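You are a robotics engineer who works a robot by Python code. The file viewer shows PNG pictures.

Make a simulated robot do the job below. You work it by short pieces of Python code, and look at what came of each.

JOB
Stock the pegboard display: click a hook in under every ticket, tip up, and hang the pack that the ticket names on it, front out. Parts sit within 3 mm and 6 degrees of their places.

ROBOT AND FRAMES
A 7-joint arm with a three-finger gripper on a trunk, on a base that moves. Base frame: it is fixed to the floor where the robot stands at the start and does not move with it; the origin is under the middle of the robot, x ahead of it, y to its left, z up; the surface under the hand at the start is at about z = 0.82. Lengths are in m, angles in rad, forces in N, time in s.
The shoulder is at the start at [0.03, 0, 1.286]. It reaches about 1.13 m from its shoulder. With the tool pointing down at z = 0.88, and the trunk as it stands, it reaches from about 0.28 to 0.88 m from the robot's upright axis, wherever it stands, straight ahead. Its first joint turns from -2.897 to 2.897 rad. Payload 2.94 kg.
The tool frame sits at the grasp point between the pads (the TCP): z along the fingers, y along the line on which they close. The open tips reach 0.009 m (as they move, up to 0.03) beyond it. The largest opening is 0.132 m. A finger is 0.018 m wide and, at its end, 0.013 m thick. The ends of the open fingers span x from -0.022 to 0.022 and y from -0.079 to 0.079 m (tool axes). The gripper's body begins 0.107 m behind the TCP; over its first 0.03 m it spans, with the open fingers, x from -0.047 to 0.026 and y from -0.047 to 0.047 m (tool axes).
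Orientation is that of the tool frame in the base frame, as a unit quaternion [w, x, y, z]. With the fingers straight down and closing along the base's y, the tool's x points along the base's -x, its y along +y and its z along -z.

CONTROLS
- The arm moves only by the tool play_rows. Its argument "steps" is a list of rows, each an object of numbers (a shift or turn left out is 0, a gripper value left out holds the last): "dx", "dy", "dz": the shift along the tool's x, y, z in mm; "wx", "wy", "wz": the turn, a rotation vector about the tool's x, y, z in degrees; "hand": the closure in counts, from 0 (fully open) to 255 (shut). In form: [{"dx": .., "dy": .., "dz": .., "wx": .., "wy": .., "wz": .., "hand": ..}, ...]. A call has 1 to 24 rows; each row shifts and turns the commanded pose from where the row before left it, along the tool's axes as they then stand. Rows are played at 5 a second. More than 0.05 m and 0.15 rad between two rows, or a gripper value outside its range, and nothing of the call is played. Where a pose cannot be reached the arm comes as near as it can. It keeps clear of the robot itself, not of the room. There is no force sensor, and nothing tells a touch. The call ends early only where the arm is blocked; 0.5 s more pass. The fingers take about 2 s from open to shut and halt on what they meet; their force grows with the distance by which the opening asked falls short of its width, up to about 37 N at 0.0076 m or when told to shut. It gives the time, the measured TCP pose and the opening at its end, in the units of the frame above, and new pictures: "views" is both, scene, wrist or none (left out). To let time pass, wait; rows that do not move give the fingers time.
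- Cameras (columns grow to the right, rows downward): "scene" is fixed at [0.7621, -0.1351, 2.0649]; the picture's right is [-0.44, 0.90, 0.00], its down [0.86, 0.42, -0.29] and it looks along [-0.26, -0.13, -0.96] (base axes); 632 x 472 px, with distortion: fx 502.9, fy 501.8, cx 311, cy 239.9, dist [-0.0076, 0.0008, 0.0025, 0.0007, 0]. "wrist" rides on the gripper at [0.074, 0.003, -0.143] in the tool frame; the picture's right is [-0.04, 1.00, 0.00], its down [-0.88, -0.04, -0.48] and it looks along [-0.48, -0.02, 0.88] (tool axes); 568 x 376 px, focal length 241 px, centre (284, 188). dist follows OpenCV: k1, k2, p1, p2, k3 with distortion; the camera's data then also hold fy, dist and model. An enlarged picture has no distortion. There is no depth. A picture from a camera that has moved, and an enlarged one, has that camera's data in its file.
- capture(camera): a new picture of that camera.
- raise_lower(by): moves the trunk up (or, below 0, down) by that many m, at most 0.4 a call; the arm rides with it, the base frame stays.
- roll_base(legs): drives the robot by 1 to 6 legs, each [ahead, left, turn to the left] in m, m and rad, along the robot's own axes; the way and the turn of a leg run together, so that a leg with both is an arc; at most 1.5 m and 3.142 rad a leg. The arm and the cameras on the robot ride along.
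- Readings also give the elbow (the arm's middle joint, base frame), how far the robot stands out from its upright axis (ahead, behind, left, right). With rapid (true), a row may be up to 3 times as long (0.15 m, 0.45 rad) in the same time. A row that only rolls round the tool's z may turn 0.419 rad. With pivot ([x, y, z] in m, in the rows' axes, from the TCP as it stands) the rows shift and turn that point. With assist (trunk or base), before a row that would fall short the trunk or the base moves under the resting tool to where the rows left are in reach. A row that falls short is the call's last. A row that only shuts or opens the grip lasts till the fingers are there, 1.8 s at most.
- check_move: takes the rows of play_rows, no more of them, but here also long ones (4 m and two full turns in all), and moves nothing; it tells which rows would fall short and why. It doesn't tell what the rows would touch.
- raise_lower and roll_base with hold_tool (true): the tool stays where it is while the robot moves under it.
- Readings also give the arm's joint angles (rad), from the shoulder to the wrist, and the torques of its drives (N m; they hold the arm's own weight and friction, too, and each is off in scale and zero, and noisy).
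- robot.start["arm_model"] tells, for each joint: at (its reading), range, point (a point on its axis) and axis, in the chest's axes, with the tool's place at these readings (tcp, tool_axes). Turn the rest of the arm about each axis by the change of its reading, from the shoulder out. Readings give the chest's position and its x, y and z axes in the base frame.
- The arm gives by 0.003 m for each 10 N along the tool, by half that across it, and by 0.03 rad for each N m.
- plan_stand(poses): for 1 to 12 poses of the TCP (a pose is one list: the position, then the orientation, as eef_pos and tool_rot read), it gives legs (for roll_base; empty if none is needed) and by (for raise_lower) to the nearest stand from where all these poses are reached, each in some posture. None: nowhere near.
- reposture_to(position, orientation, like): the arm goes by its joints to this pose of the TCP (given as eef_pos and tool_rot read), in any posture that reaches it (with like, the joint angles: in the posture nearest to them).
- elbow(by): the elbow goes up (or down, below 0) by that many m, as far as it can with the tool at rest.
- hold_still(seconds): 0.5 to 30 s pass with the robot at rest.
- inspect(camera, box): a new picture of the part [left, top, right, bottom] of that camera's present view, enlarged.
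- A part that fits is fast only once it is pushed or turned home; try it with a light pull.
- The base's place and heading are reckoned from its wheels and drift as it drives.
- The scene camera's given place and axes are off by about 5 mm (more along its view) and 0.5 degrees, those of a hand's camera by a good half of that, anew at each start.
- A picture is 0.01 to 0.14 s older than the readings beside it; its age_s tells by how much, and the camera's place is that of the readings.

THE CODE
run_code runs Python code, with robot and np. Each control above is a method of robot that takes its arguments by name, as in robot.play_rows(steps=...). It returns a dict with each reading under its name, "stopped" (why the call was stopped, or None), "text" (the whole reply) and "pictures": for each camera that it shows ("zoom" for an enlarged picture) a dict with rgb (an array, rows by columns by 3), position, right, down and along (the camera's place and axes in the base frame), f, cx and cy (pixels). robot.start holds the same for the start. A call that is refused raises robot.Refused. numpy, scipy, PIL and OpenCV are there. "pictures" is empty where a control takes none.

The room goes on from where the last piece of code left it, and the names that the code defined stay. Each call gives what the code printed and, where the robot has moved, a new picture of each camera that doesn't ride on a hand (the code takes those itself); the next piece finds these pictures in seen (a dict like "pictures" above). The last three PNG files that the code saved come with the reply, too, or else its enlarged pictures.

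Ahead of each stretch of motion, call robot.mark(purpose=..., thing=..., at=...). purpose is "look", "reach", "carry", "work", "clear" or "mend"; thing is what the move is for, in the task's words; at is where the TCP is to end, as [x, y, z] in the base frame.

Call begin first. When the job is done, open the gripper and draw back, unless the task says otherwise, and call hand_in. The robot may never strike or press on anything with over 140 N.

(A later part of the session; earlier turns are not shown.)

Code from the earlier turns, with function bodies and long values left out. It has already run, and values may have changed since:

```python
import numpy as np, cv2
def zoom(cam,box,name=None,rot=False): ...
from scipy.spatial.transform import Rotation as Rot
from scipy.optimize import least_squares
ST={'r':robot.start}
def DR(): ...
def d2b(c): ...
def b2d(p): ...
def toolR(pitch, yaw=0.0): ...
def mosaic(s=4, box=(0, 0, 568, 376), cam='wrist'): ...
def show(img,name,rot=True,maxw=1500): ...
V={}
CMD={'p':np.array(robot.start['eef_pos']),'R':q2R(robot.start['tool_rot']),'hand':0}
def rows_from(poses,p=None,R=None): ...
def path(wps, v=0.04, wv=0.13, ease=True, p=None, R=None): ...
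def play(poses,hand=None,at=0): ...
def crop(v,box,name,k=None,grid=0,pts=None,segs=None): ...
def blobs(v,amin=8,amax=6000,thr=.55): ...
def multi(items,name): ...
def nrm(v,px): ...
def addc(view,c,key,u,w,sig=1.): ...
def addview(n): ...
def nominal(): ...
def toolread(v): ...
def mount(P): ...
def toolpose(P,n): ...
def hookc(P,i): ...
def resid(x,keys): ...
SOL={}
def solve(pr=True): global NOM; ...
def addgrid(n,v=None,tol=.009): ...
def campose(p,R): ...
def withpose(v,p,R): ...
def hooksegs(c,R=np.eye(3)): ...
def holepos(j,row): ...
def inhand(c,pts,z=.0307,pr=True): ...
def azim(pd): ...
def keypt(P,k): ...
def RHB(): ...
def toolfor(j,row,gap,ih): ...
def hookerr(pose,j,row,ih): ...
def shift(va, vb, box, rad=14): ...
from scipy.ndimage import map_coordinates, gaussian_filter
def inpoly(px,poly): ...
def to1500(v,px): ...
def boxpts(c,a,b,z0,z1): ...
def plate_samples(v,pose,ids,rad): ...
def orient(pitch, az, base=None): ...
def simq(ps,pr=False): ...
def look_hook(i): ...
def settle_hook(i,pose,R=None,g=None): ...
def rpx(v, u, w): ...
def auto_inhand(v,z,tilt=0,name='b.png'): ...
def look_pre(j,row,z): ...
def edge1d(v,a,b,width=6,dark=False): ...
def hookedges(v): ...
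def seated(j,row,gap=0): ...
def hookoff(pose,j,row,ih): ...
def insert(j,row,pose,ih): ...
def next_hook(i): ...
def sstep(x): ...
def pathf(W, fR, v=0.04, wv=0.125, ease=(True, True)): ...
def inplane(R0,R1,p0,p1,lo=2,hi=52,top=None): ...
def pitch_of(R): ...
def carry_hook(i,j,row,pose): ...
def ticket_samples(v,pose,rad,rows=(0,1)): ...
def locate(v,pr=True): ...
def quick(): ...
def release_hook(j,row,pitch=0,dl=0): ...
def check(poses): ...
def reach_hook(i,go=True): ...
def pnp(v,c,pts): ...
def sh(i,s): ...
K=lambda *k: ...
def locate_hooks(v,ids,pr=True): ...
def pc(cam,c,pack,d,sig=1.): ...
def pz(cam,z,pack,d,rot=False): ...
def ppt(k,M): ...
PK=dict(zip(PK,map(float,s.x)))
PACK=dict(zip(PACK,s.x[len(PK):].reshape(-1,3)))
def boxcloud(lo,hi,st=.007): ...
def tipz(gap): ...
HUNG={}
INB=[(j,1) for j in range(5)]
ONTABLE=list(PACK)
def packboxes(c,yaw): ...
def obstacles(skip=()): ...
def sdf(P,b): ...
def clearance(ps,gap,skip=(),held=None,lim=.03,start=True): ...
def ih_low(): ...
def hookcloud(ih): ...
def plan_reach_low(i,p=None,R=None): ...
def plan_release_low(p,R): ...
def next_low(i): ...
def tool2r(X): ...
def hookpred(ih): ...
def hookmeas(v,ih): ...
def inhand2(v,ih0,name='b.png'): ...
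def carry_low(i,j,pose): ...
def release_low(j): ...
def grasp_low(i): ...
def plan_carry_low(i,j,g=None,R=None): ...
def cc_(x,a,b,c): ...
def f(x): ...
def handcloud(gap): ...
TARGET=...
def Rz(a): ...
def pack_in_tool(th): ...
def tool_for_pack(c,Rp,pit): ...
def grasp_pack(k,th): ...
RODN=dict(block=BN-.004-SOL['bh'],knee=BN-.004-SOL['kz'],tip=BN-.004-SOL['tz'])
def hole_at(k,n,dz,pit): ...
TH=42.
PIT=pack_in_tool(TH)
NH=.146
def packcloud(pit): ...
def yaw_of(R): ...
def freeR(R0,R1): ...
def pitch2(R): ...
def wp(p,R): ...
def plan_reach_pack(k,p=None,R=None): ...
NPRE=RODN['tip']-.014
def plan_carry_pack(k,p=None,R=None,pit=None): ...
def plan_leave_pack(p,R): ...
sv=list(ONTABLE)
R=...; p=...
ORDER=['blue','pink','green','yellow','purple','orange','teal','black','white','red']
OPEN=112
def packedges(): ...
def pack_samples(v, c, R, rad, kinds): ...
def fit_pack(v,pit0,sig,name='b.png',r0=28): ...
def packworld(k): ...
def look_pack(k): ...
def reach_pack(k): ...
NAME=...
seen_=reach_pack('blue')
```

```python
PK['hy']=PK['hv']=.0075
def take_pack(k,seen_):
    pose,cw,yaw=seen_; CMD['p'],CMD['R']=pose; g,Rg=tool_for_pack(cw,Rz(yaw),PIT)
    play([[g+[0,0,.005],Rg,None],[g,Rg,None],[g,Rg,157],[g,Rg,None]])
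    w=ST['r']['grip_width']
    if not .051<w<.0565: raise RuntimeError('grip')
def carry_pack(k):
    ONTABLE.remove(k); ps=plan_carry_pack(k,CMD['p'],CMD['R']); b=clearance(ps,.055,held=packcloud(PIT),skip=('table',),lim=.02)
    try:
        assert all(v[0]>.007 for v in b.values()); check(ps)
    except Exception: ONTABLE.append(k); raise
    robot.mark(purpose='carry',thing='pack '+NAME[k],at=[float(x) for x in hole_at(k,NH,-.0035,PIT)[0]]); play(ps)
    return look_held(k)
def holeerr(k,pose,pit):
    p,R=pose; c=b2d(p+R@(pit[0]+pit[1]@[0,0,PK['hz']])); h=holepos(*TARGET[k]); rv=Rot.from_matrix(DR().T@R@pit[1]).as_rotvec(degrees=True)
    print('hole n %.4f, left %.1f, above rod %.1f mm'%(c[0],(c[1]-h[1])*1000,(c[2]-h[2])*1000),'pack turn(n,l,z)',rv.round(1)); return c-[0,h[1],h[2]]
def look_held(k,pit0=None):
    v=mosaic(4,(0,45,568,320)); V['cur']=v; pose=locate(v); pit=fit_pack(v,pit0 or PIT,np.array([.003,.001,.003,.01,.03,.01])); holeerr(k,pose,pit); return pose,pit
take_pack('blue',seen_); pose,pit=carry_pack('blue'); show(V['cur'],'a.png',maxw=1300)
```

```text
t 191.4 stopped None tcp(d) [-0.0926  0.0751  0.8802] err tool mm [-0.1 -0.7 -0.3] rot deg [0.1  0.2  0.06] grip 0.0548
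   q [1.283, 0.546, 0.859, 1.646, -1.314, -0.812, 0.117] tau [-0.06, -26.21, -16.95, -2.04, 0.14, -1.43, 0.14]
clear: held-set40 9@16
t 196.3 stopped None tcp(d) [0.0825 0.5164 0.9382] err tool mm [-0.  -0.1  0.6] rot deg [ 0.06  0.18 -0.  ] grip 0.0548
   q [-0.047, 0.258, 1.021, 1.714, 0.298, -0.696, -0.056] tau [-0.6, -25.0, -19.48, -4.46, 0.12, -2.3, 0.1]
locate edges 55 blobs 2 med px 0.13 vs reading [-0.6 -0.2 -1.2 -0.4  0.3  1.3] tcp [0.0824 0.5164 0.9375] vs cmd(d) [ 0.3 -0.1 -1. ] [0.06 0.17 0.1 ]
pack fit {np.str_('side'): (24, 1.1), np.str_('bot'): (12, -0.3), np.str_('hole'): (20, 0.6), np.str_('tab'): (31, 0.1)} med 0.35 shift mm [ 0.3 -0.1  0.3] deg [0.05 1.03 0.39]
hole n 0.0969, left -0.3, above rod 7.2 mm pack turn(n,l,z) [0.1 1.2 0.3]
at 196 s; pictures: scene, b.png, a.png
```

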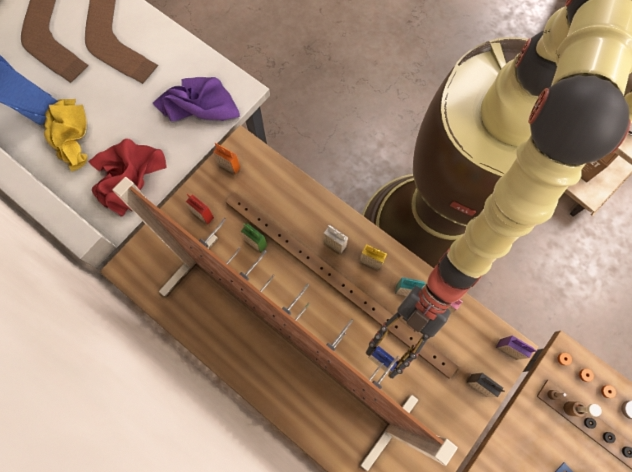

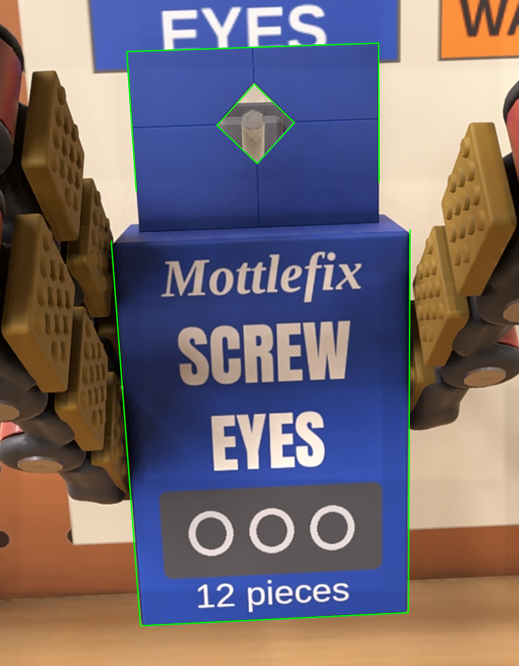

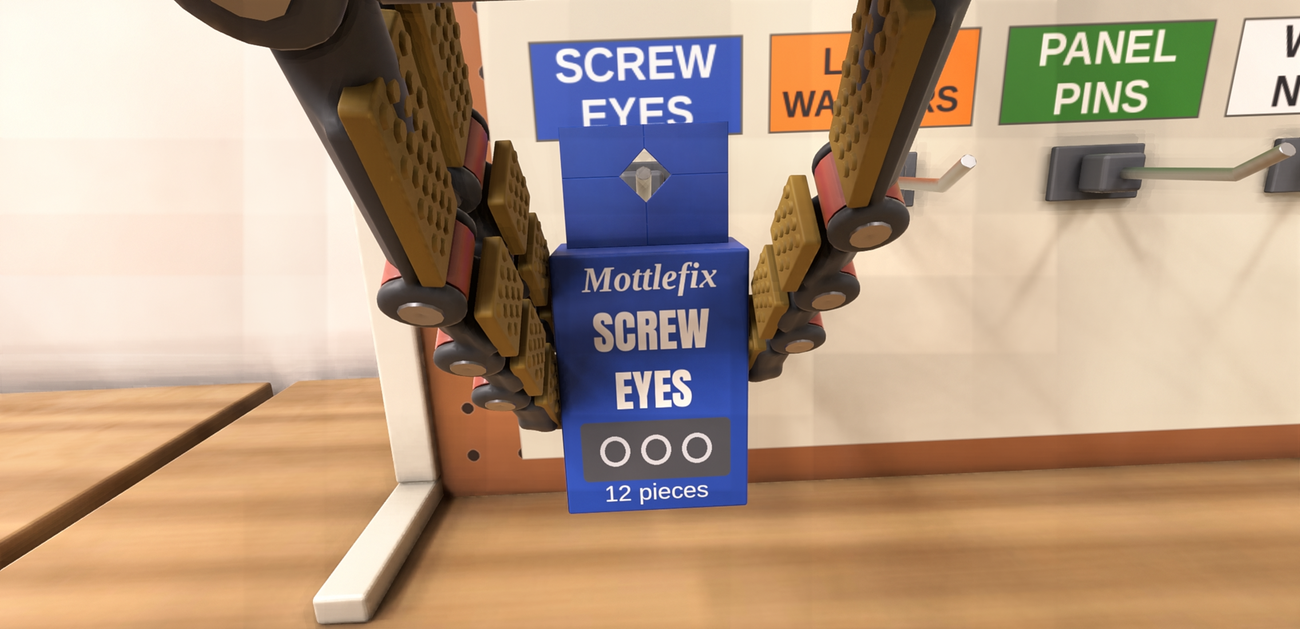

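```python
def hole_pose(k,n,dz,pit):
    R0=toolR(TH); R1=hole_at(k,n,dz,pit)[1]; rv=Rot.from_matrix(R0.T@R1).as_rotvec(); m=np.degrees(np.linalg.norm(rv))
    R=R0@Rot.from_rotvec(rv*max(0,1-1.5/max(m,1e-6))).as_matrix(); h=holepos(*TARGET[k])
    return [d2b([n,h[1],h[2]+dz])-R@(pit[0]+pit[1]@[0,0,PK['hz']]),R,None]
def thread(k,pose,pit):
    o=holeerr(k,pose,pit); CMD['p'],CMD['R']=pose
    if np.hypot(o[1],o[2]-.008)>.003:
        play([hole_pose(k,.099,.008,pit),hole_pose(k,.101,.008,pit)]); pose,pit=look_held(k,pit); CMD['p'],CMD['R']=pose
        first=[(.105,.008)]
    else: first=[(.099,.008),(.104,.008)]
    play([hole_pose(k,n,dz,pit) for n,dz in first+[(.1095,.0075),(.1165,.004),(.1235,.0008),(.133,-.0005),(.142,-.001),(NH,-.0025),(NH,-.0034)]])
    return look_held(k,pit)
pose,pit2=thread('blue',pose,pit)
```

```text
hole n 0.0969, left -0.3, above rod 7.2 mm pack turn(n,l,z) [0.1 1.2 0.3]
t 198.3 stopped None tcp(d) [0.1311 0.5167 0.9297] err tool mm [-1.8  0.1 -2.2] rot deg [ 0.06  0.18 -0.  ] grip 0.0548
   q [-0.019, 0.351, 0.977, 1.599, 0.288, -0.632, -0.079] tau [0.14, -27.8, -20.6, -5.39, -0.08, -2.32, 0.12]
locate edges 41 blobs 3 med px 0.18 vs reading [-1.  -0.9 -0.1 -0.9 -0.5 -0.1] tcp [0.1309 0.5162 0.9284] vs cmd(d) [-0.6 -0.4  1.5] [-0.01  0.17  0.02]
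pack fit {np.str_('side'): (24, 0.0), np.str_('hole'): (20, -0.4), np.str_('tab'): (36, -0.1)} med 0.37 shift mm [ 1.  -0.   0.1] deg [-0.05 -0.88  0.06]
hole n 0.1458, left -0.4, above rod -1.8 mm pack turn(n,l,z) [0.  0.3 0.4]
at 198 s; pictures: scene, b.png
```

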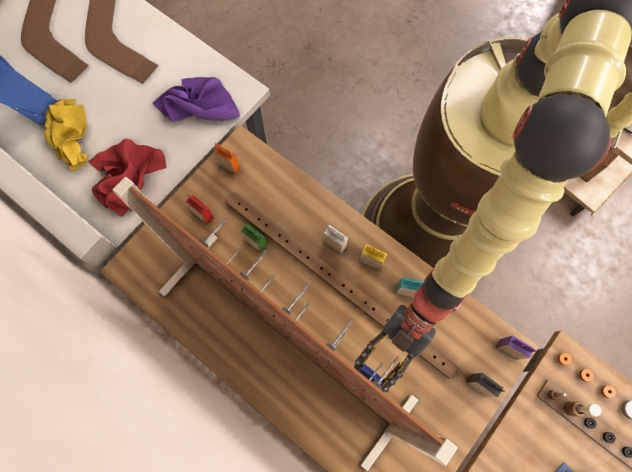

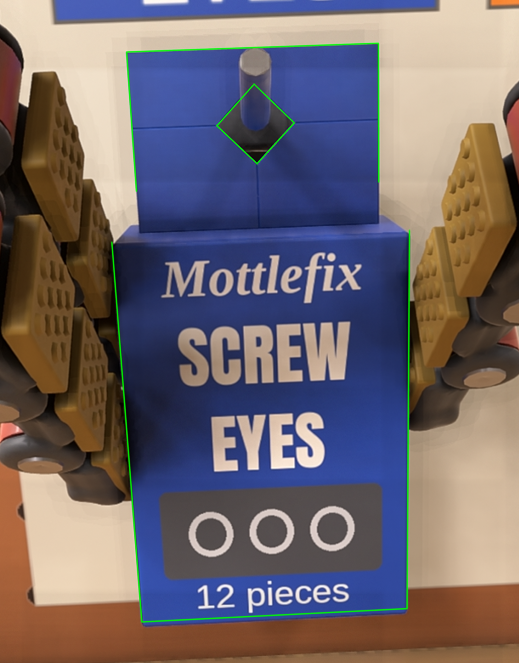

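```python
def let_go(k,pose,pit):
    o=holeerr(k,pose,pit)
    if not(abs(o[0]-NH)<.005 and abs(o[1])<.003 and -.006<o[2]<.002): raise RuntimeError('not threaded')
    R=CMD['R'].copy(); p=CMD['p']+DR()@[0,-o[1]*.7,min(0,-.0036-o[2])]
    ps=[[p,R,None],[p,R,OPEN+8],[p,R,None]]+plan_leave_pack(p,R); check(ps)
    robot.mark(purpose='clear',thing='pack '+NAME[k],at=[float(x) for x in ps[-1][0]]); play(ps)
    h=holepos(*TARGET[k]); HUNG[k]=np.array([NH,h[1],h[2]-.0042-PK['hz']]); return look_hung(k)
def look_hung(k):
    v=mosaic(4,(0,45,568,300)); V['cur']=v; pose=locate(v); p,R=pose
    pit=fit_pack(v,(R.T@(d2b(HUNG[k])-p),R.T@DR()),np.array([.005,.002,.002,.05,.05,.08]),r0=22); holeerr(k,pose,pit); CMD['p'],CMD['R']=pose; return pose
pose=let_go('blue',pose,pit2)
z=zoom('scene',[340,345,420,405],'a.png')
```

```text
hole n 0.1458, left -0.4, above rod -1.8 mm pack turn(n,l,z) [0.  0.3 0.4]
t 200.6 stopped None tcp(d) [0.0468 0.5166 0.9628] err tool mm [-2.2 -0.4 -1.6] rot deg [ 0.06  0.18 -0.  ] grip 0.0691
   q [-0.073, 0.155, 1.031, 1.827, 0.321, -0.716, -0.052] tau [0.19, -22.07, -19.4, -4.33, 0.12, -2.05, 0.06]
locate edges 58 blobs 2 med px 0.16 vs reading [-1.6  0.8 -0.1 -0.5 -0.3  0.5] tcp [0.0454 0.5167 0.962 ] vs cmd(d) [-1.2 -0.2  1.9] [0.08 0.2  0.05]
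pack fit {np.str_('side'): (24, -0.5), np.str_('bot'): (12, 0.1), np.str_('hole'): (20, -0.2), np.str_('tab'): (36, 0.1)} med 0.3 shift mm [-3.1  0.3  0.3] deg [ 0.24 -0.27  0.16]
hole n 0.1427, left 0.1, above rod -3.9 mm pack turn(n,l,z) [ 0.2 -0.3  0.2]
at 201 s; pictures: scene, b.png, a.png
```

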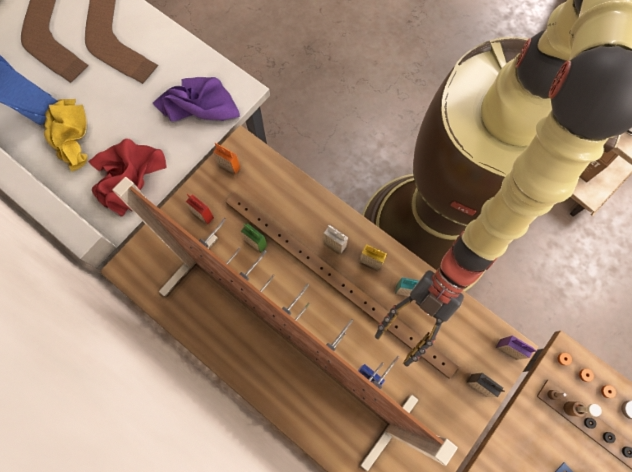

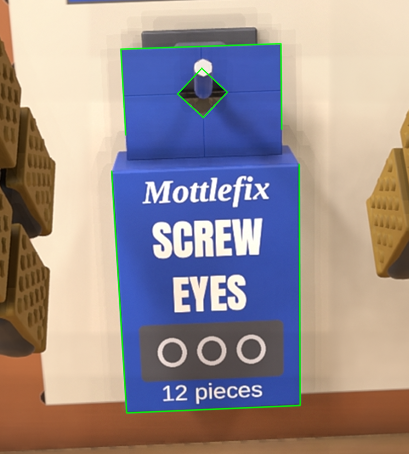

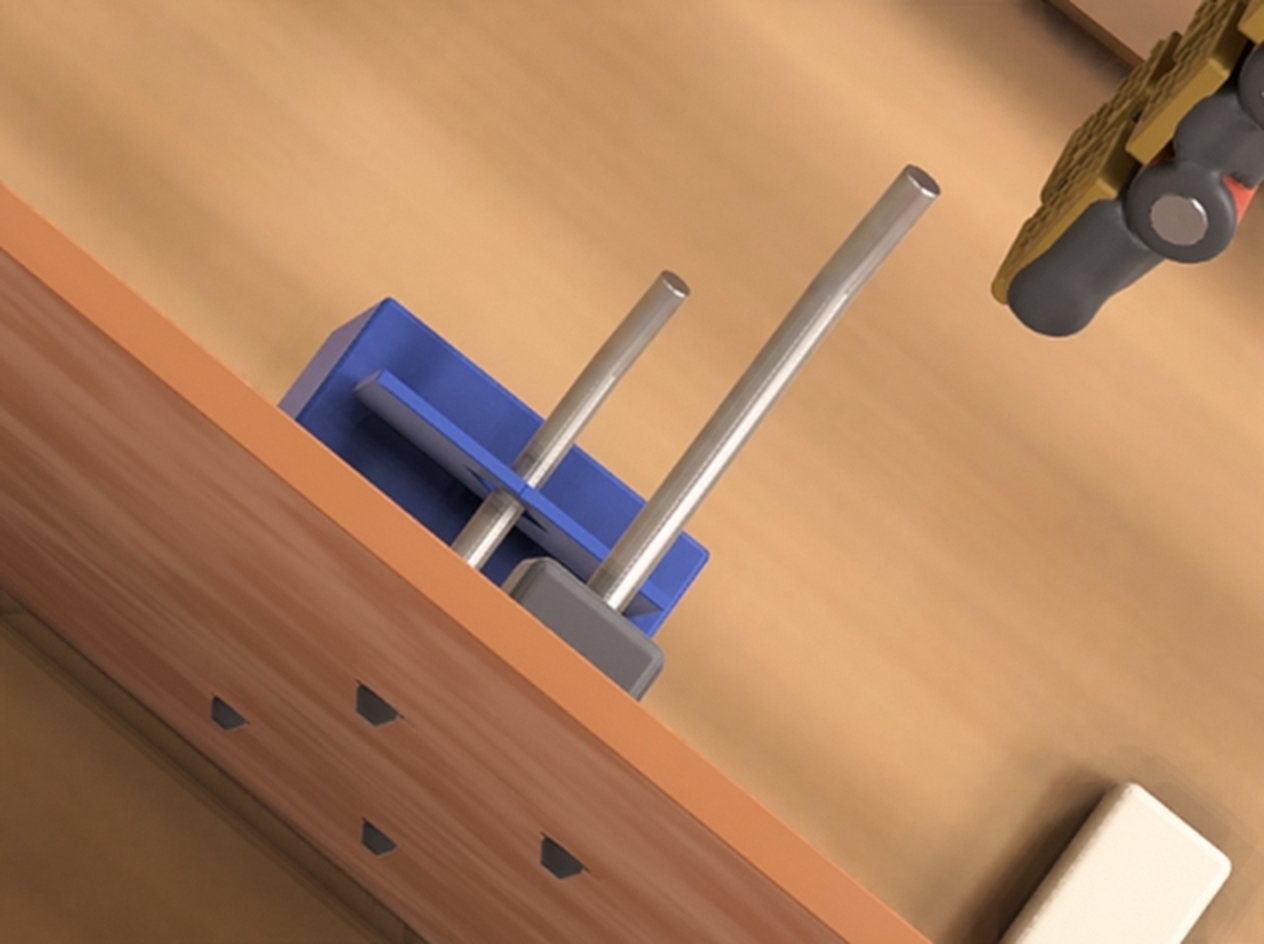

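```python
seen_=reach_pack('pink')
```

```text
clear: fingers-teal 11@8, tips-teal 13@8
t 203.3 stopped None tcp(d) [-0.1295  0.5555  0.8913] err tool mm [-1.1 -0.   3.4] rot deg [-0.21 -0.14 -0.24] grip 0.0746
   q [-0.473, 0.127, 1.347, 1.883, 0.56, -1.023, 0.155] tau [-0.56, -16.66, -14.66, 0.54, 0.42, -2.06, 0.06]
pack fit {np.str_('side'): (24, 0.6), np.str_('bot'): (12, 0.0), np.str_('hole'): (20, 0.1), np.str_('tab'): (36, -0.2)} med 0.32 shift mm [ 0.7  2.4 -0.7] deg [ 0.07 -0.58 -0.45]
pack seen at [-0.1184  0.5582  0.8192] 0.9 fitted earlier [-0.1195  0.5557] 1.4 vs cmd [ 2.7  0.2 -1.7]
at 203 s; pictures: scene, b.png
```

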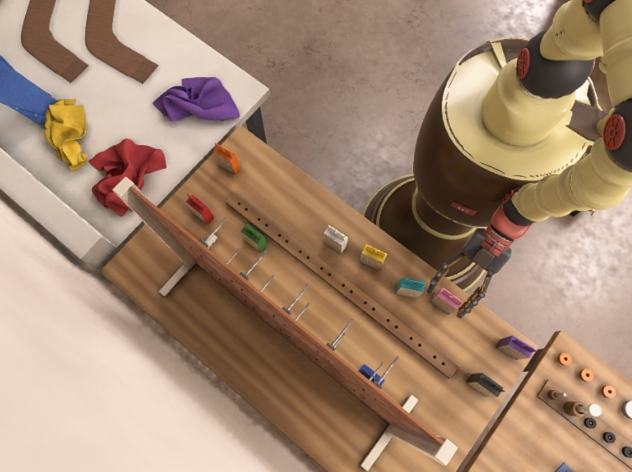

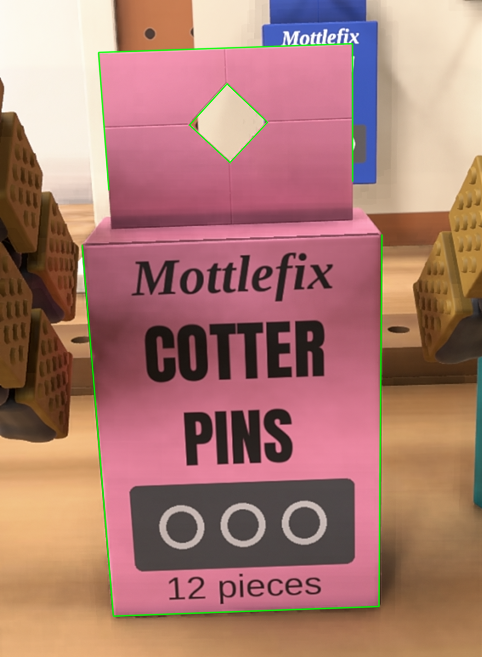

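```python
take_pack('pink',seen_); pose,pit=carry_pack('pink')
```

```text
t 205.6 stopped None tcp(d) [-0.1315  0.5573  0.8811] err tool mm [-0.9 -0.7 -0.6] rot deg [ 0.11 -0.05 -0.21] grip 0.0548
   q [-0.496, 0.162, 1.358, 1.848, 0.588, -1.023, 0.164] tau [-0.87, -16.84, -13.73, 0.92, 0.12, -1.59, 0.08]
clear: held-set01 9@17
t 210.5 stopped None tcp(d) [0.0815 0.1108 1.1426] err tool mm [-0.3  0.7 -1. ] rot deg [-0.22 -0.17  0.01] grip 0.0548
   q [0.902, 0.236, 0.433, 1.908, -1.307, -0.52, 0.764] tau [0.13, -26.15, -21.24, -8.97, 0.81, -1.78, 0.08]
locate edges 114 blobs 7 med px 0.16 vs reading [-0.4 -0.7 -0.9 -0.8  1.3  1.1] tcp [0.081  0.1092 1.1413] vs cmd(d) [-1.1 -0.9 -0.4] [-0.22 -0.12  0.02]
pack fit {np.str_('side'): (24, 0.2), np.str_('hole'): (20, -0.2), np.str_('tab'): (33, -0.1)} med 0.27 shift mm [ 0.9 -0.2  0.2] deg [ 0.19 -0.72  0.12]
hole n 0.0945, left -1.4, above rod 7.8 mm pack turn(n,l,z) [ 0.3 -0.8  0.3]
at 211 s; pictures: scene, b.png
```

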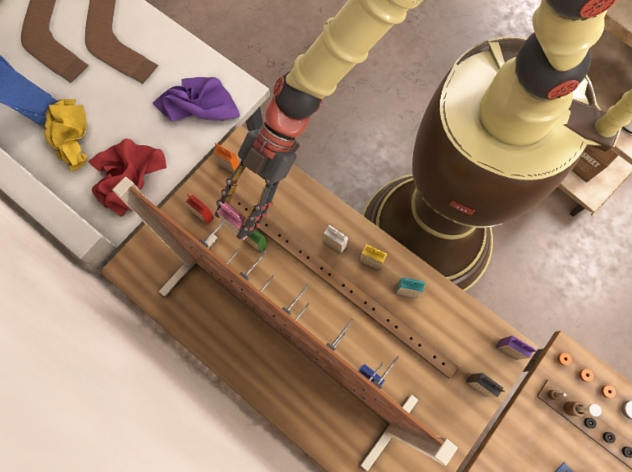

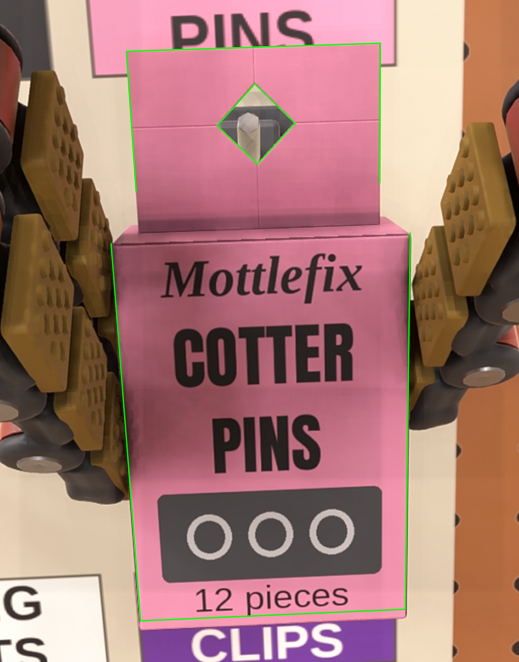

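```python
def look_held(k,pit0=None):
    v=mosaic(4,(0,28,568,300)); V['cur']=v; pose=locate(v); pit=fit_pack(v,pit0 or PIT,np.array([.003,.001,.003,.01,.03,.01])); holeerr(k,pose,pit); return pose,pit
def thread(k,pose,pit):
    o=holeerr(k,pose,pit); CMD['p'],CMD['R']=pose
    if np.hypot(o[1],o[2]-.008)>.003:
        play([hole_pose(k,.099,.008,pit),hole_pose(k,.101,.008,pit)]); pose,pit=look_held(k,pit); CMD['p'],CMD['R']=pose
        first=[(.105,.0078)]
    else: first=[(.099,.0078),(.104,.0078)]
    play([hole_pose(k,n,dz,pit) for n,dz in first+[(.1095,.007),(.1165,.0033),(.1235,.0002),(.133,-.001),(.142,-.0015),(NH,-.003),(NH,-.004)]])
    return look_held(k,pit)
pose,pit=look_held('pink')
pose,pit2=thread('pink',pose,pit); pose=let_go('pink',pose,pit2)
```

```text
locate edges 114 blobs 8 med px 0.16 vs reading [-0.4 -0.7 -0.9 -0.8  1.4  1.1] tcp [0.081  0.1092 1.1413] vs cmd(d) [-1.1 -0.9 -0.4] [-0.22 -0.12  0.02]
pack fit {np.str_('side'): (24, 0.1), np.str_('hole'): (20, -0.2), np.str_('tab'): (33, -0.1)} med 0.29 shift mm [ 0.9 -0.2  0.2] deg [ 0.19 -0.7   0.12]
hole n 0.0944, left -1.4, above rod 7.8 mm pack turn(n,l,z) [ 0.4 -0.8  0.3]
hole n 0.0944, left -1.4, above rod 7.8 mm pack turn(n,l,z) [ 0.4 -0.8  0.3]
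t 212.7 stopped None tcp(d) [0.1305 0.1104 1.1309] err tool mm [ 0.3 -0.1 -2.4] rot deg [ 0.07 -0.16  0.38] grip 0.0548
   q [0.836, 0.325, 0.412, 1.812, -1.279, -0.473, 0.803] tau [-0.46, -27.98, -22.06, -9.98, 0.85, -1.64, 0.05]
locate edges 94 blobs 7 med px 0.1 vs reading [ 0.1 -0.1 -0.4  0.7  2.1  0.9] tcp [0.1309 0.1105 1.1309] vs cmd(d) [-1.6 -0.   1.3] [ 0.13 -0.05  0.42]
pack fit {np.str_('side'): (23, -1.8), np.str_('bot'): (7, 0.9), np.str_('hole'): (18, -0.3), np.str_('tab'): (35, 0.2)} med 0.6 shift mm [ 1.4 -0.1  0.1] deg [-0.12 -2.15 -0.1 ]
hole n 0.1440, left -0.2, above rod -2.6 mm pack turn(n,l,z) [ 0.3 -2.9 -0.4]
hole n 0.1440, left -0.2, above rod -2.6 mm pack turn(n,l,z) [ 0.3 -2.9 -0.4]
t 214.9 stopped None tcp(d) [0.047  0.1101 1.1644] err tool mm [-0.3 -0.6 -0.9] rot deg [0.27 0.28 0.15] grip 0.069
   q [0.941, 0.168, 0.398, 1.993, -1.377, -0.524, 0.812] tau [-0.03, -24.17, -20.4, -8.83, 0.75, -1.56, 0.11]
locate edges 131 blobs 9 med px 0.17 vs reading [-1.2  0.3 -0.1  0.4  0.6  0.9] tcp [0.0466 0.1107 1.164 ] vs cmd(d) [-0.8  0.   0.4] [0.36 0.33 0.22]
pack fit {np.str_('side'): (24, -1.0), np.str_('bot'): (7, 0.9), np.str_('hole'): (19, 0.1), np.str_('tab'): (36, 0.2)} med 0.29 shift mm [-1.4 -0.1  0.7] deg [-0.36 -5.3   0.3 ]
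hole n 0.1400, left 0.2, above rod -3.7 mm pack turn(n,l,z) [-0.4 -5.3  0.3]
at 215 s; pictures: scene, b.png
```

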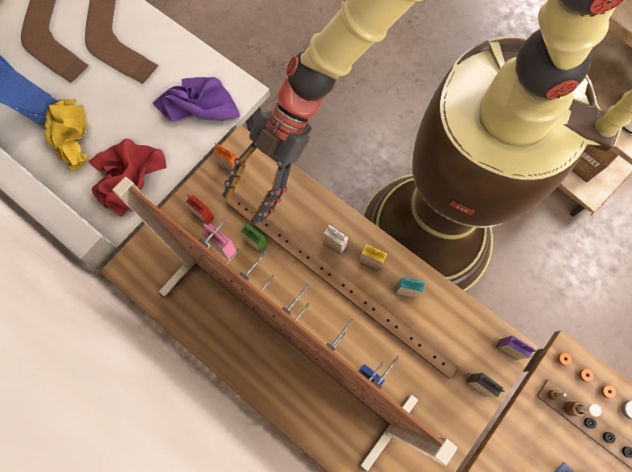

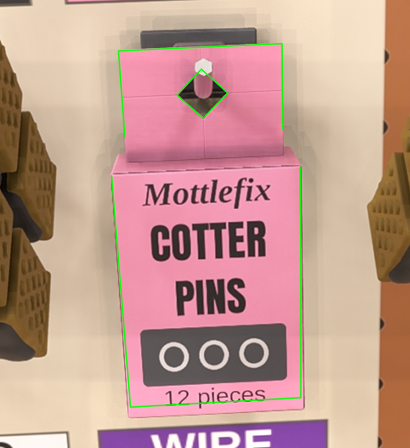

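```python
def pack_samples(v,c,R,rad,kinds):
    im=v.get('_p')
    if im is None: im=v['_p']=gaussian_filter(np.log(v['rgb'].astype(np.float32)+25),(.8,.8,0))
    H,W=im.shape[:2]; pj=lambda X:(lambda Y:np.array([v['cx'],v['cy']])+v['f']*Y[:,:2]/Y[:,2:])(np.atleast_2d(X)@R.T+c); out=[]; eye=-R.T@c
    for A,B,o,kind in packedges():
        if kind not in kinds: continue
        A,B=A.copy(),B.copy()
        if kind=='hole': A[0]=B[0]=PK['tt']*(1 if o@(eye-(A+B)/2)>0 else -1)
        if kind=='tab' and o@(eye-(A+B)/2)>0: A[0]=B[0]=PK['tt']
        if kind=='side' and o@(eye-(A+B)/2)>0: continue
        ts={'hole':np.linspace(.3,.7,5),'bot':np.r_[np.linspace(.05,.17,7),np.linspace(.83,.95,7)]}.get(kind,np.linspace(.1,.9,12))
        for t in ts:
            X=A+t*(B-A); u,ut,uo=pj(np.array([X,X+(B-A)*.01,X+o*.001])); pm=v['f']/np.linalg.norm(c)*.001
            r0,r1={'hole':(min(rad,4*pm),min(rad,4*pm)),'side':(min(rad,2.5*pm),rad),'bot':(min(rad,5*pm),rad)}.get(kind,(rad,rad))
            if not(r1+8<u[0]<W-r1-8 and r1+8<u[1]<H-r1-8): continue
            d=(ut-u)/np.linalg.norm(ut-u); n=np.array([-d[1],d[0]]); n*=np.sign(n@(uo-u)); s=np.arange(-r0,r1+.01,.5)
            pr=sum(np.stack([map_coordinates(im[...,ch],[u[1]+s*n[1]+e*d[1],u[0]+s*n[0]+e*d[0]],order=1) for ch in range(3)],1) for e in(-2,0,2))/3
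            g=np.linalg.norm(np.gradient(pr,axis=0),axis=1); g=np.convolve(g,np.ones(3)/3,'same')
            pk=[i for i in range(4,len(s)-4) if g[i]>=g[i-1] and g[i]>=g[i+1] and g[i]>max(.018,.3*g.max())]
            if not pk: continue
            i=pk[0]; w=np.clip(g[i-3:i+4]-g[i]*.5,0,None); out.append((X,n,nrm(v,u+n*(s[i-3:i+4]@w/w.sum())),kind))
    return out
def fit_pack(v,pit0,sig,name='b.png',r0=28):
    mp,mR=mount(SOL); k=v['f']/964; x=np.zeros(6); ctr=np.array([0,0,.05]); ALL=('tab','hole','bot','side')
    def mk(x):
        R=pit0[1]@Rot.from_rotvec(x[3:]).as_matrix(); return pit0[0]+pit0[1]@(ctr+x[:3])-R@ctr,R
    def cam(x): c,R=mk(x); return (c-mp)@mR,mR.T@R
    for rad,kinds,tight in ((r0*k,('tab','hole'),.05),(18*k,ALL,.4),(10*k,ALL,1),(6*k,ALL,1)):
        S=pack_samples(v,*cam(x),rad,kinds); X=np.array([s[0] for s in S]); N=np.array([s[1] for s in S]); U=np.array([s[2] for s in S]); sg=sig*np.r_[1,1,1,1,tight,tight]
        def f(x):
            c,R=cam(x); Y=X@R.T+c; r=((Y[:,:2]/Y[:,2:]-U)*N).sum(1)*964/1.5; return np.r_[np.sign(r)*np.sqrt(2*.49*(np.sqrt(1+(r/.7)**2)-1)),x/sg]
        s=least_squares(f,x,x_scale=.001); x=s.x
    v.pop('_p'); c,R=cam(x); Y=X@R.T+c; r=((Y[:,:2]/Y[:,2:]-U)*N).sum(1)*964; K_=np.array([q[3] for q in S])
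    print('pack fit',{str(q):(int((K_==q).sum()),round(float(np.median(r[K_==q])),1)) for q in set(K_)},'med',np.median(np.abs(r)).round(2),'shift mm',(x[:3]*1000).round(1),'deg',np.degrees(x[3:]).round(2))
    pj=lambda X:(lambda Y:np.array([v['cx'],v['cy']])+v['f']*Y[:,:2]/Y[:,2:])(np.atleast_2d(X)@R.T+c)
    segs=[pj(np.array([A,B])) for A,B,o,q in packedges()]; P=np.vstack(segs); H,W=v['rgb'].shape[:2]; lo=np.array([W-1,H-1])-P.max(0)-[130*k,50*k]; hi=np.array([W-1,H-1])-P.min(0)+[130*k,50*k]
    if name: crop(v,(*lo,*hi),name,k=.85/k,segs=segs)
    return mk(x)
pose=look_hung('pink')
```

```text
locate edges 131 blobs 9 med px 0.16 vs reading [-1.2  0.3 -0.1  0.4  0.6  0.9] tcp [0.0466 0.1107 1.164 ] vs cmd(d) [ 0. -0.  0.] [-0.  0. -0.]
pack fit {'side': (24, 0.6), 'bot': (14, -0.1), 'hole': (19, -0.2), 'tab': (36, -0.3)} med 0.31 shift mm [-4.2 -0.2  0.2] deg [-0.35 -0.48 -0.14]
hole n 0.1414, left 0.1, above rod -4.0 mm pack turn(n,l,z) [-0.3 -0.5 -0.1]
at 215 s; pictures: b.png
```

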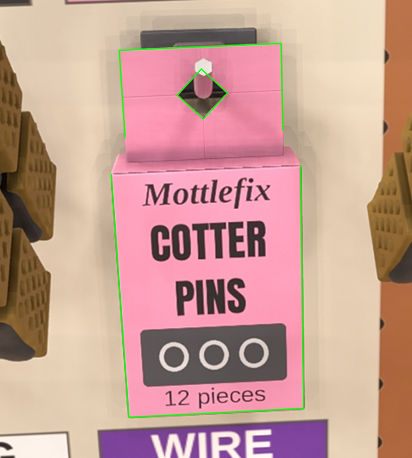

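```python
HUNG['pink'][0]=.1414; HUNG['blue'][0]=.1427; NH=.149
seen_=reach_pack('green')
```

```text
clear: 
t 217.5 stopped None tcp(d) [0.0421 0.0885 0.8932] err tool mm [-2.2  0.6  1.8] rot deg [ 0.02 -0.14 -0.03] grip 0.0745
   q [0.991, 0.602, 0.752, 1.613, -0.927, -0.728, 0.187] tau [-0.62, -29.36, -19.85, -4.71, 0.45, -2.05, 0.13]
pack fit {'side': (24, -0.3), 'bot': (14, 0.3), 'hole': (20, 0.3), 'tab': (36, -0.3)} med 0.41 shift mm [-0.   0.1  0.4] deg [ 0.04 -0.13 -0.14]
pack seen at [0.0527 0.0881 0.8204] 0.4 fitted earlier [0.0526 0.088 ] 0.6 vs cmd [3.1 0.3 0.5]
at 218 s; pictures: scene, b.png
```

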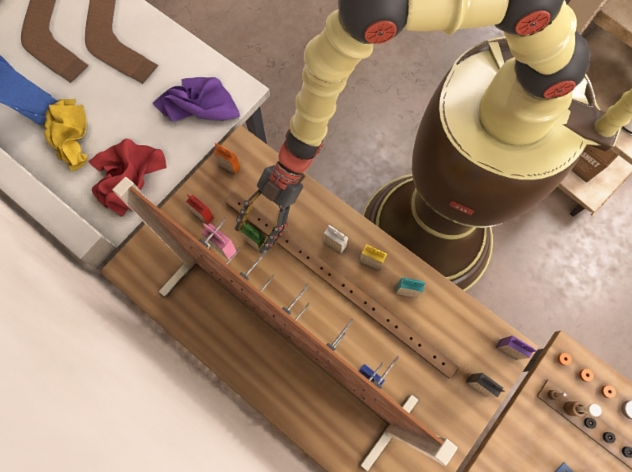

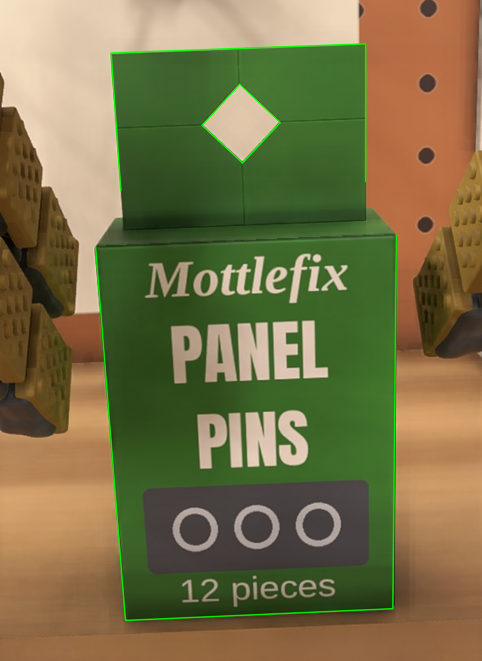

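```python
import io, contextlib
def plan_carry_pack(k,p,R,lift=.135):
    e,Re=hole_at(k,NPRE,.008,PIT); E=np.array(wp(e,Re)); G=np.array(wp(p,R)); row=TARGET[k][1]
    a=G+[0,0,min(.05,lift*.45),0,0]; b=G+[.005,.06*(E[1]-G[1]),lift,0,0]; b[0]=min(b[0],.055)
    if row: m=(b+E)/2; m[0]=min(m[0]+.01,.045); m[2]=1.1; m[1]=b[1]+.65*(E[1]-b[1]); f=E+[-.022,0,0,0,0]; W=[G,a,b,m,f,E]
    else: m=b.copy(); m[0]=.04; m[1]=b[1]+.8*(E[1]-b[1]); m[2]=max(b[2]-.01,E[2]+.004); m[3:]=E[3:]; f=E+[-.018,0,min(.006,(m[2]-E[2])/2),0,0]; W=[G,a,b,m,f,E]
    ps=pathf(W,freeR(R,Re),v=.04); ps.append([e,Re,None]); return ps
def carry_pack(k):
    ONTABLE.remove(k)
    try:
        for lift in (.07,.1,.135,.15):
            ps=plan_carry_pack(k,CMD['p'],CMD['R'],lift)
            with contextlib.redirect_stdout(io.StringIO()): b=clearance(ps[2:],.055,held=packcloud(PIT),skip=('table','set%d%d'%TARGET[k]),lim=.02,start=False)
            if not b and 'every row' in robot.check_move(steps=rows_from(ps[:24]))['text']: break
        print('lift',lift,'rows',len(ps)); b=clearance(ps,.055,held=packcloud(PIT),skip=('table','strip'),lim=.02)
        assert all(v[0]>.007 for v in b.values()); check(ps)
    except Exception: ONTABLE.append(k); raise
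    robot.mark(purpose='carry',thing='pack '+NAME[k],at=[float(x) for x in hole_at(k,NH,-.0035,PIT)[0]]); play(ps)
    return look_held(k)
take_pack('green',seen_); pose,pit=carry_pack('green')
```

```text
t 219.6 stopped None tcp(d) [0.0385 0.0861 0.8811] err tool mm [ 0.6 -1.9 -0.6] rot deg [-0.12  0.08  0.02] grip 0.0553
   q [0.998, 0.627, 0.757, 1.593, -0.925, -0.735, 0.176] tau [0.0, -30.03, -18.9, -4.25, 0.43, -2.15, 0.03]
lift 0.07 rows 11
clear: held-set20 9@9
t 222.3 stopped None tcp(d) [0.0808 0.3119 0.9386] err tool mm [ 0.8 -1.4 -1. ] rot deg [-0.38 -0.44 -0.28] grip 0.0553
   q [0.489, 0.344, 0.899, 1.799, -0.316, -0.752, 0.042] tau [-0.58, -24.95, -19.31, -4.26, 0.24, -2.15, 0.04]
locate edges 72 blobs 7 med px 0.15 vs reading [-1.9  0.6  0.1  0.6  1.8  1.9] tcp [0.0786 0.3127 0.9383] vs cmd(d) [-3.5 -0.6 -0.2] [-0.34 -0.28 -0.21]
pack fit {'side': (24, 2.1), 'bot': (14, -0.5), 'hole': (20, 0.6), 'tab': (31, -0.1)} med 0.59 shift mm [0.6 0.1 0.4] deg [-0.06  1.51 -0.11]
hole n 0.0935, left -0.4, above rod 8.2 mm pack turn(n,l,z) [0.  1.2 0.3]
at 222 s; pictures: scene, b.png
```

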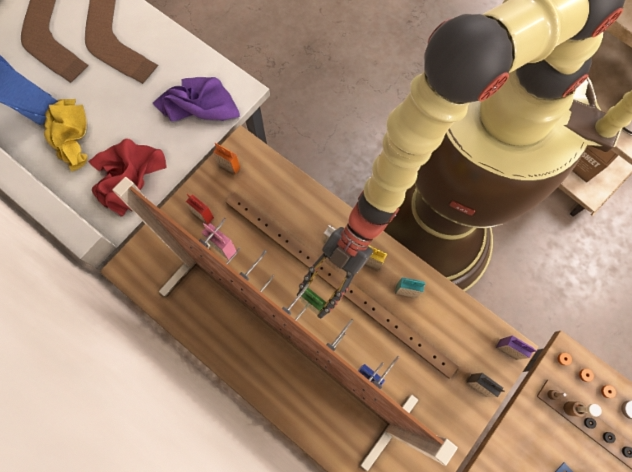

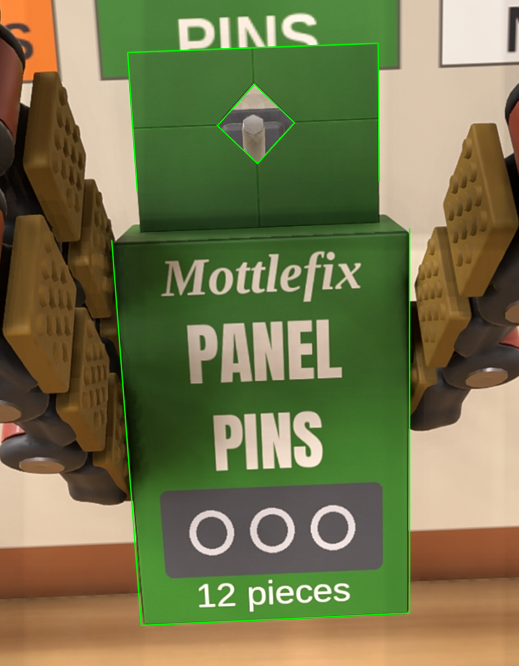

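```python
def look_held(k,pit0=None):
    v=mosaic(4,(0,28,568,300)); V['cur']=v; pose=locate(v); pit=fit_pack(v,PIT,np.array([.003,.001,.003,.01,.004,.004])); holeerr(k,pose,pit); return pose,pit
def look_hung(k):
    v=mosaic(4,(0,28,568,300)); V['cur']=v; pose=locate(v); p,R=pose
    pit=fit_pack(v,(R.T@(d2b(HUNG[k]-[.003,0,0])-p),R.T@DR()),np.array([.005,.002,.002,.05,.05,.08]),r0=22,name='a.png'); o=holeerr(k,pose,pit); CMD['p'],CMD['R']=pose
    if not(.13<o[0]<.165 and abs(o[1])<.0015 and -.0055<o[2]<-.0025) or Rot.from_matrix(DR().T@R@pit[1]).magnitude()>np.radians(3.5): raise RuntimeError('check the hang')
    HUNG[k][0]=o[0]; return pose
def hang(k,pose,pit):
    pose,pit2=thread(k,pose,pit); return let_go(k,pose,pit2)
pit=fit_pack(V['cur'],PIT,np.array([.003,.001,.003,.01,.004,.004]))
pose=hang('green',pose,pit); seen_=reach_pack('yellow')
```

```text
pack fit {'side': (24, 2.0), 'bot': (14, -1.1), 'hole': (20, 0.4), 'tab': (31, 0.8)} med 0.91 shift mm [0.5 0.1 0.3] deg [-0.06  0.55 -0.01]
hole n 0.0926, left -0.4, above rod 8.1 mm pack turn(n,l,z) [0.  0.3 0.4]
t 224.5 stopped None tcp(d) [0.1381 0.3134 0.9264] err tool mm [-2.3  0.3  2.4] rot deg [0.31 0.01 0.02] grip 0.0553
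   q [0.445, 0.436, 0.85, 1.67, -0.278, -0.66, 0.063] tau [0.19, -28.63, -20.21, -4.83, 0.21, -2.3, 0.03]
locate edges 41 blobs 0 med px 0.02 vs reading [-1.  -0.4 -0.3  0.6 -0.1  1.8] tcp [0.1365 0.3131 0.9261] vs cmd(d) [ 1.7 -0.1 -0.2] [0.38 0.09 0.12]
pack fit {'side': (24, 2.0), 'bot': (14, -1.2), 'hole': (20, -0.6), 'tab': (35, 0.5)} med 0.85 shift mm [0.6 0.1 0.3] deg [-0.08  0.55 -0.04]
hole n 0.1509, left -0.0, above rod -4.2 mm pack turn(n,l,z) [-0.2  0.6 -0.4]
hole n 0.1509, left -0.0, above rod -4.2 mm pack turn(n,l,z) [-0.2  0.6 -0.4]
t 226.7 stopped None tcp(d) [0.0515 0.3156 0.9623] err tool mm [-1.9  2.4  0.5] rot deg [0.31 0.01 0.02] grip 0.0691
   q [0.496, 0.25, 0.908, 1.89, -0.305, -0.749, 0.035] tau [0.04, -23.17, -18.33, -3.74, 0.22, -2.21, 0.05]
locate edges 69 blobs 18 med px 0.29 vs reading [ 0.6 -1.1 -0.9  0.4  0.6  2. ] tcp [0.0525 0.314  0.9612] vs cmd(d) [ 2.7  0.8 -0.1] [0.37 0.17 0.15]
pack fit {'side': (24, -0.8), 'bot': (14, 0.2), 'hole': (20, -0.0), 'tab': (36, 0.2)} med 0.41 shift mm [ 2.3 -0.1  0.3] deg [-0.1  -0.37 -0.55]
hole n 0.1480, left 0.0, above rod -3.9 mm pack turn(n,l,z) [-0.1 -0.4 -0.6]
clear: fingers-white 17@8
t 229.0 stopped None tcp(d) [-0.1092  0.3484  0.892 ] err tool mm [0.7 0.2 0.3] rot deg [-0.13 -0.26 -0.06] grip 0.074
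   q [0.752, 0.269, 1.189, 1.953, -0.642, -1.049, -0.215] tau [-0.36, -18.89, -13.78, 1.78, -0.21, -2.01, 0.13]
pack fit {'side': (24, -0.1), 'bot': (14, 0.1), 'hole': (20, 0.8), 'tab': (36, -0.3)} med 0.39 shift mm [ 0.3  1.2 -1. ] deg [-0.06 -0.12 -0.02]
pack seen at [-0.0959  0.3525  0.8189] 12.9 fitted earlier [-0.096   0.3513] 12.9 vs cmd [-0.2  0.5 -0.7]
at 229 s; pictures: scene, a.png, b.png
```

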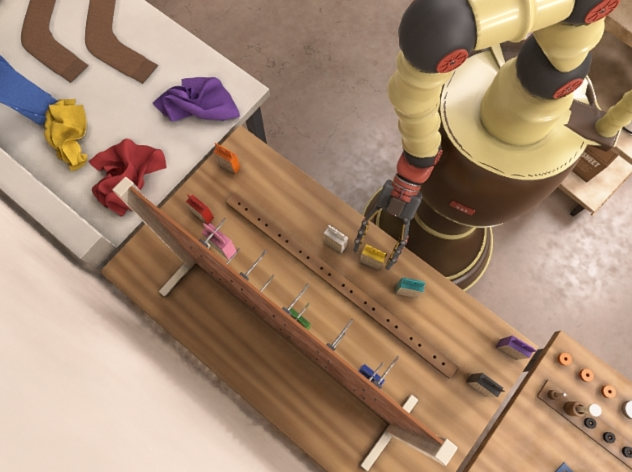

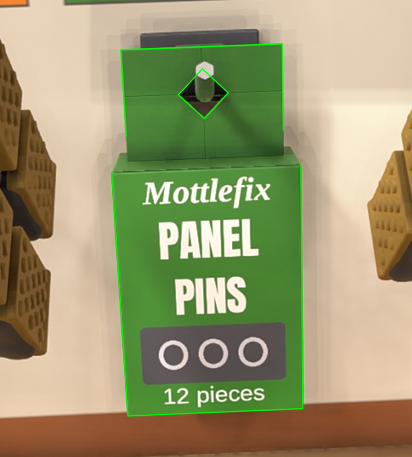

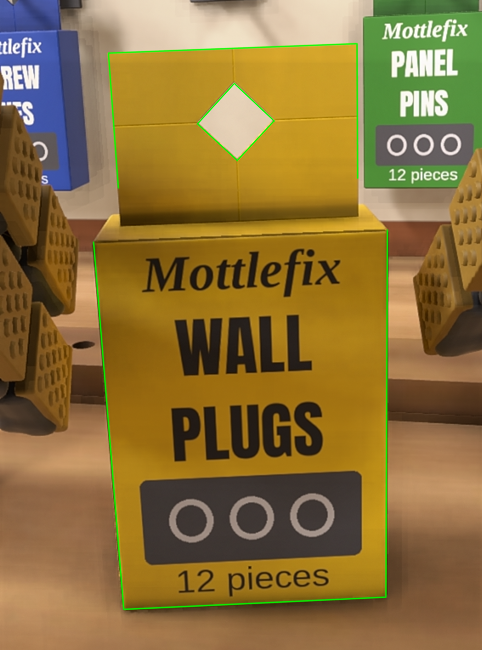

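```python
def thread(k,pose,pit):
    o=holeerr(k,pose,pit); CMD['p'],CMD['R']=pose
    if np.hypot(o[1],o[2]-.008)>.003:
        play([hole_pose(k,.099,.008,pit),hole_pose(k,.101,.008,pit)]); pose,pit=look_held(k,pit); CMD['p'],CMD['R']=pose
        first=[(.105,.0078)]
    else: first=[(.099,.0078),(.104,.0078)]
    play([hole_pose(k,n,dz,pit) for n,dz in first+[(.1095,.007),(.1165,.0033),(.1235,.0002),(.134,-.001),(.144,-.0015),(NH,-.0027),(NH,-.0033)]])
    return look_held(k,pit)
take_pack('yellow',seen_); pose,pit=carry_pack('yellow')
```

```text
t 231.0 stopped None tcp(d) [-0.1077  0.3483  0.882 ] err tool mm [-2.2 -1.5 -0.9] rot deg [-0.1  -0.16  0.03] grip 0.0548
   q [0.756, 0.298, 1.201, 1.92, -0.642, -1.056, -0.222] tau [-0.2, -18.42, -12.59, 2.15, 0.09, -1.45, 0.1]
lift 0.07 rows 12
clear: held-set31 9@10
t 234.5 stopped None tcp(d) [0.0808 0.4141 1.1416] err tool mm [ 1.  -0.8 -0.8] rot deg [-0.14  0.07 -0.16] grip 0.0548
   q [0.222, -0.089, 0.675, 2.063, -0.037, -0.349, 0.024] tau [0.13, -19.34, -19.96, -8.72, 0.18, -2.29, 0.05]
locate edges 148 blobs 12 med px 0.21 vs reading [-0.   0.5  0.1 -0.2  0.4  0.4] tcp [0.0808 0.4148 1.1421] vs cmd(d) [-1.3 -0.1  0.4] [-0.12  0.09 -0.14]
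pack fit {'side': (24, 2.3), 'bot': (14, -1.0), 'hole': (20, 0.4), 'tab': (36, 0.7)} med 0.92 shift mm [ 0.7 -0.1 -1.1] deg [-0.03  0.55  0.09]
hole n 0.0953, left -0.1, above rod 7.2 mm pack turn(n,l,z) [-0.1  0.6  0.3]
at 235 s; pictures: scene, b.png
```

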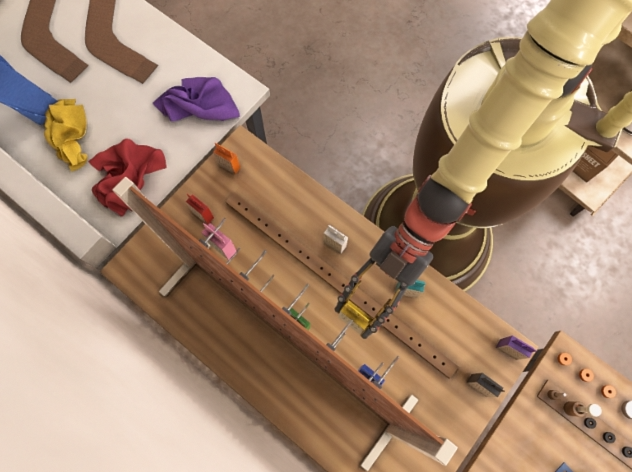

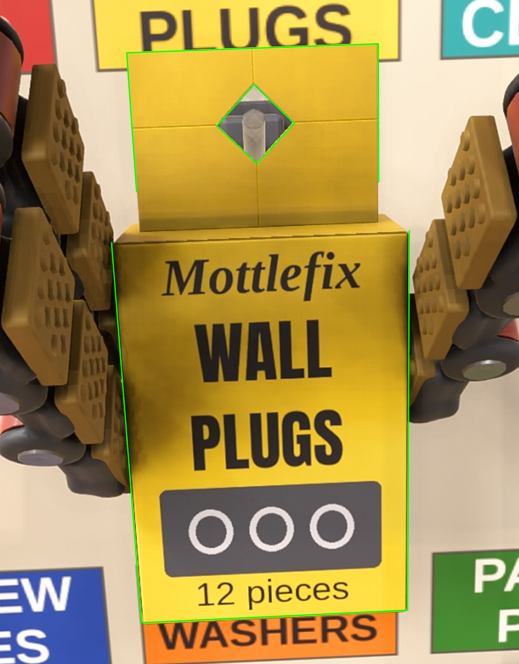

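```python
pose=hang('yellow',pose,pit); seen_=reach_pack('purple')
```

```text
hole n 0.0953, left -0.1, above rod 7.2 mm pack turn(n,l,z) [-0.1  0.6  0.3]
t 236.5 stopped None tcp(d) [0.1354 0.4145 1.1327] err tool mm [-1.4 -0.5 -0.1] rot deg [0.1  0.08 0.1 ] grip 0.0548
   q [0.218, 0.03, 0.663, 1.925, -0.007, -0.316, 0.005] tau [0.4, -22.69, -21.22, -8.86, 0.2, -2.1, 0.06]
locate edges 122 blobs 9 med px 0.21 vs reading [-1.7  0.2 -0.3  1.3  2.5  1.7] tcp [0.1342 0.4138 1.1321] vs cmd(d) [-0.4 -1.1  0.5] [0.28 0.21 0.21]
pack fit {'side': (24, 2.4), 'bot': (14, -1.3), 'hole': (20, -1.4), 'tab': (35, 0.6)} med 1.25 shift mm [ 0.6 -0.1 -1.2] deg [-0.03  0.67  0.05]
hole n 0.1488, left -1.2, above rod -2.9 mm pack turn(n,l,z) [-0.1  0.9 -0.3]
hole n 0.1488, left -1.2, above rod -2.9 mm pack turn(n,l,z) [-0.1  0.9 -0.3]
t 239.0 stopped None tcp(d) [0.0509 0.4156 1.1656] err tool mm [-0.7 -0.2  1.2] rot deg [0.2  0.07 0.06] grip 0.0692
   q [0.213, -0.188, 0.658, 2.143, 0.007, -0.309, -0.007] tau [0.22, -16.67, -19.46, -8.93, 0.04, -2.02, 0.12]
locate edges 161 blobs 18 med px 0.19 vs reading [-1.  -0.2 -0.3  0.4  1.8  1.2] tcp [0.0494 0.4154 1.1652] vs cmd(d) [-0.2 -0.4 -0.7] [0.33 0.21 0.15]
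pack fit {'side': (24, -0.7), 'bot': (14, 0.1), 'hole': (20, -0.2), 'tab': (36, 0.1)} med 0.21 shift mm [1.1 0.  0.3] deg [ 0.06  0.11 -0.05]
hole n 0.1472, left -0.0, above rod -3.9 mm pack turn(n,l,z) [ 0.1  0.1 -0. ]
clear: 
t 242.9 stopped None tcp(d) [-0.1437  0.7438  0.8955] err tool mm [-1.7 -0.3 -2.2] rot deg [-0.   -0.21 -0.04] grip 0.0741
   q [-0.892, 0.424, 0.962, 1.831, 0.908, -0.89, 0.084] tau [0.2, -23.89, -16.36, -0.69, 0.13, -2.05, 0.07]
pack fit {'side': (24, -0.7), 'bot': (14, 0.4), 'hole': (20, 0.7), 'tab': (36, 0.0)} med 0.41 shift mm [-0.1  1.4  0.6] deg [ 0.   -0.07 -0.25]
pack seen at [-0.1304  0.7474  0.8205] 7.6 fitted earlier [-0.1302  0.746 ] 7.9 vs cmd [-0.3 -0.3  2. ]
at 243 s; pictures: scene, a.png, b.png
```

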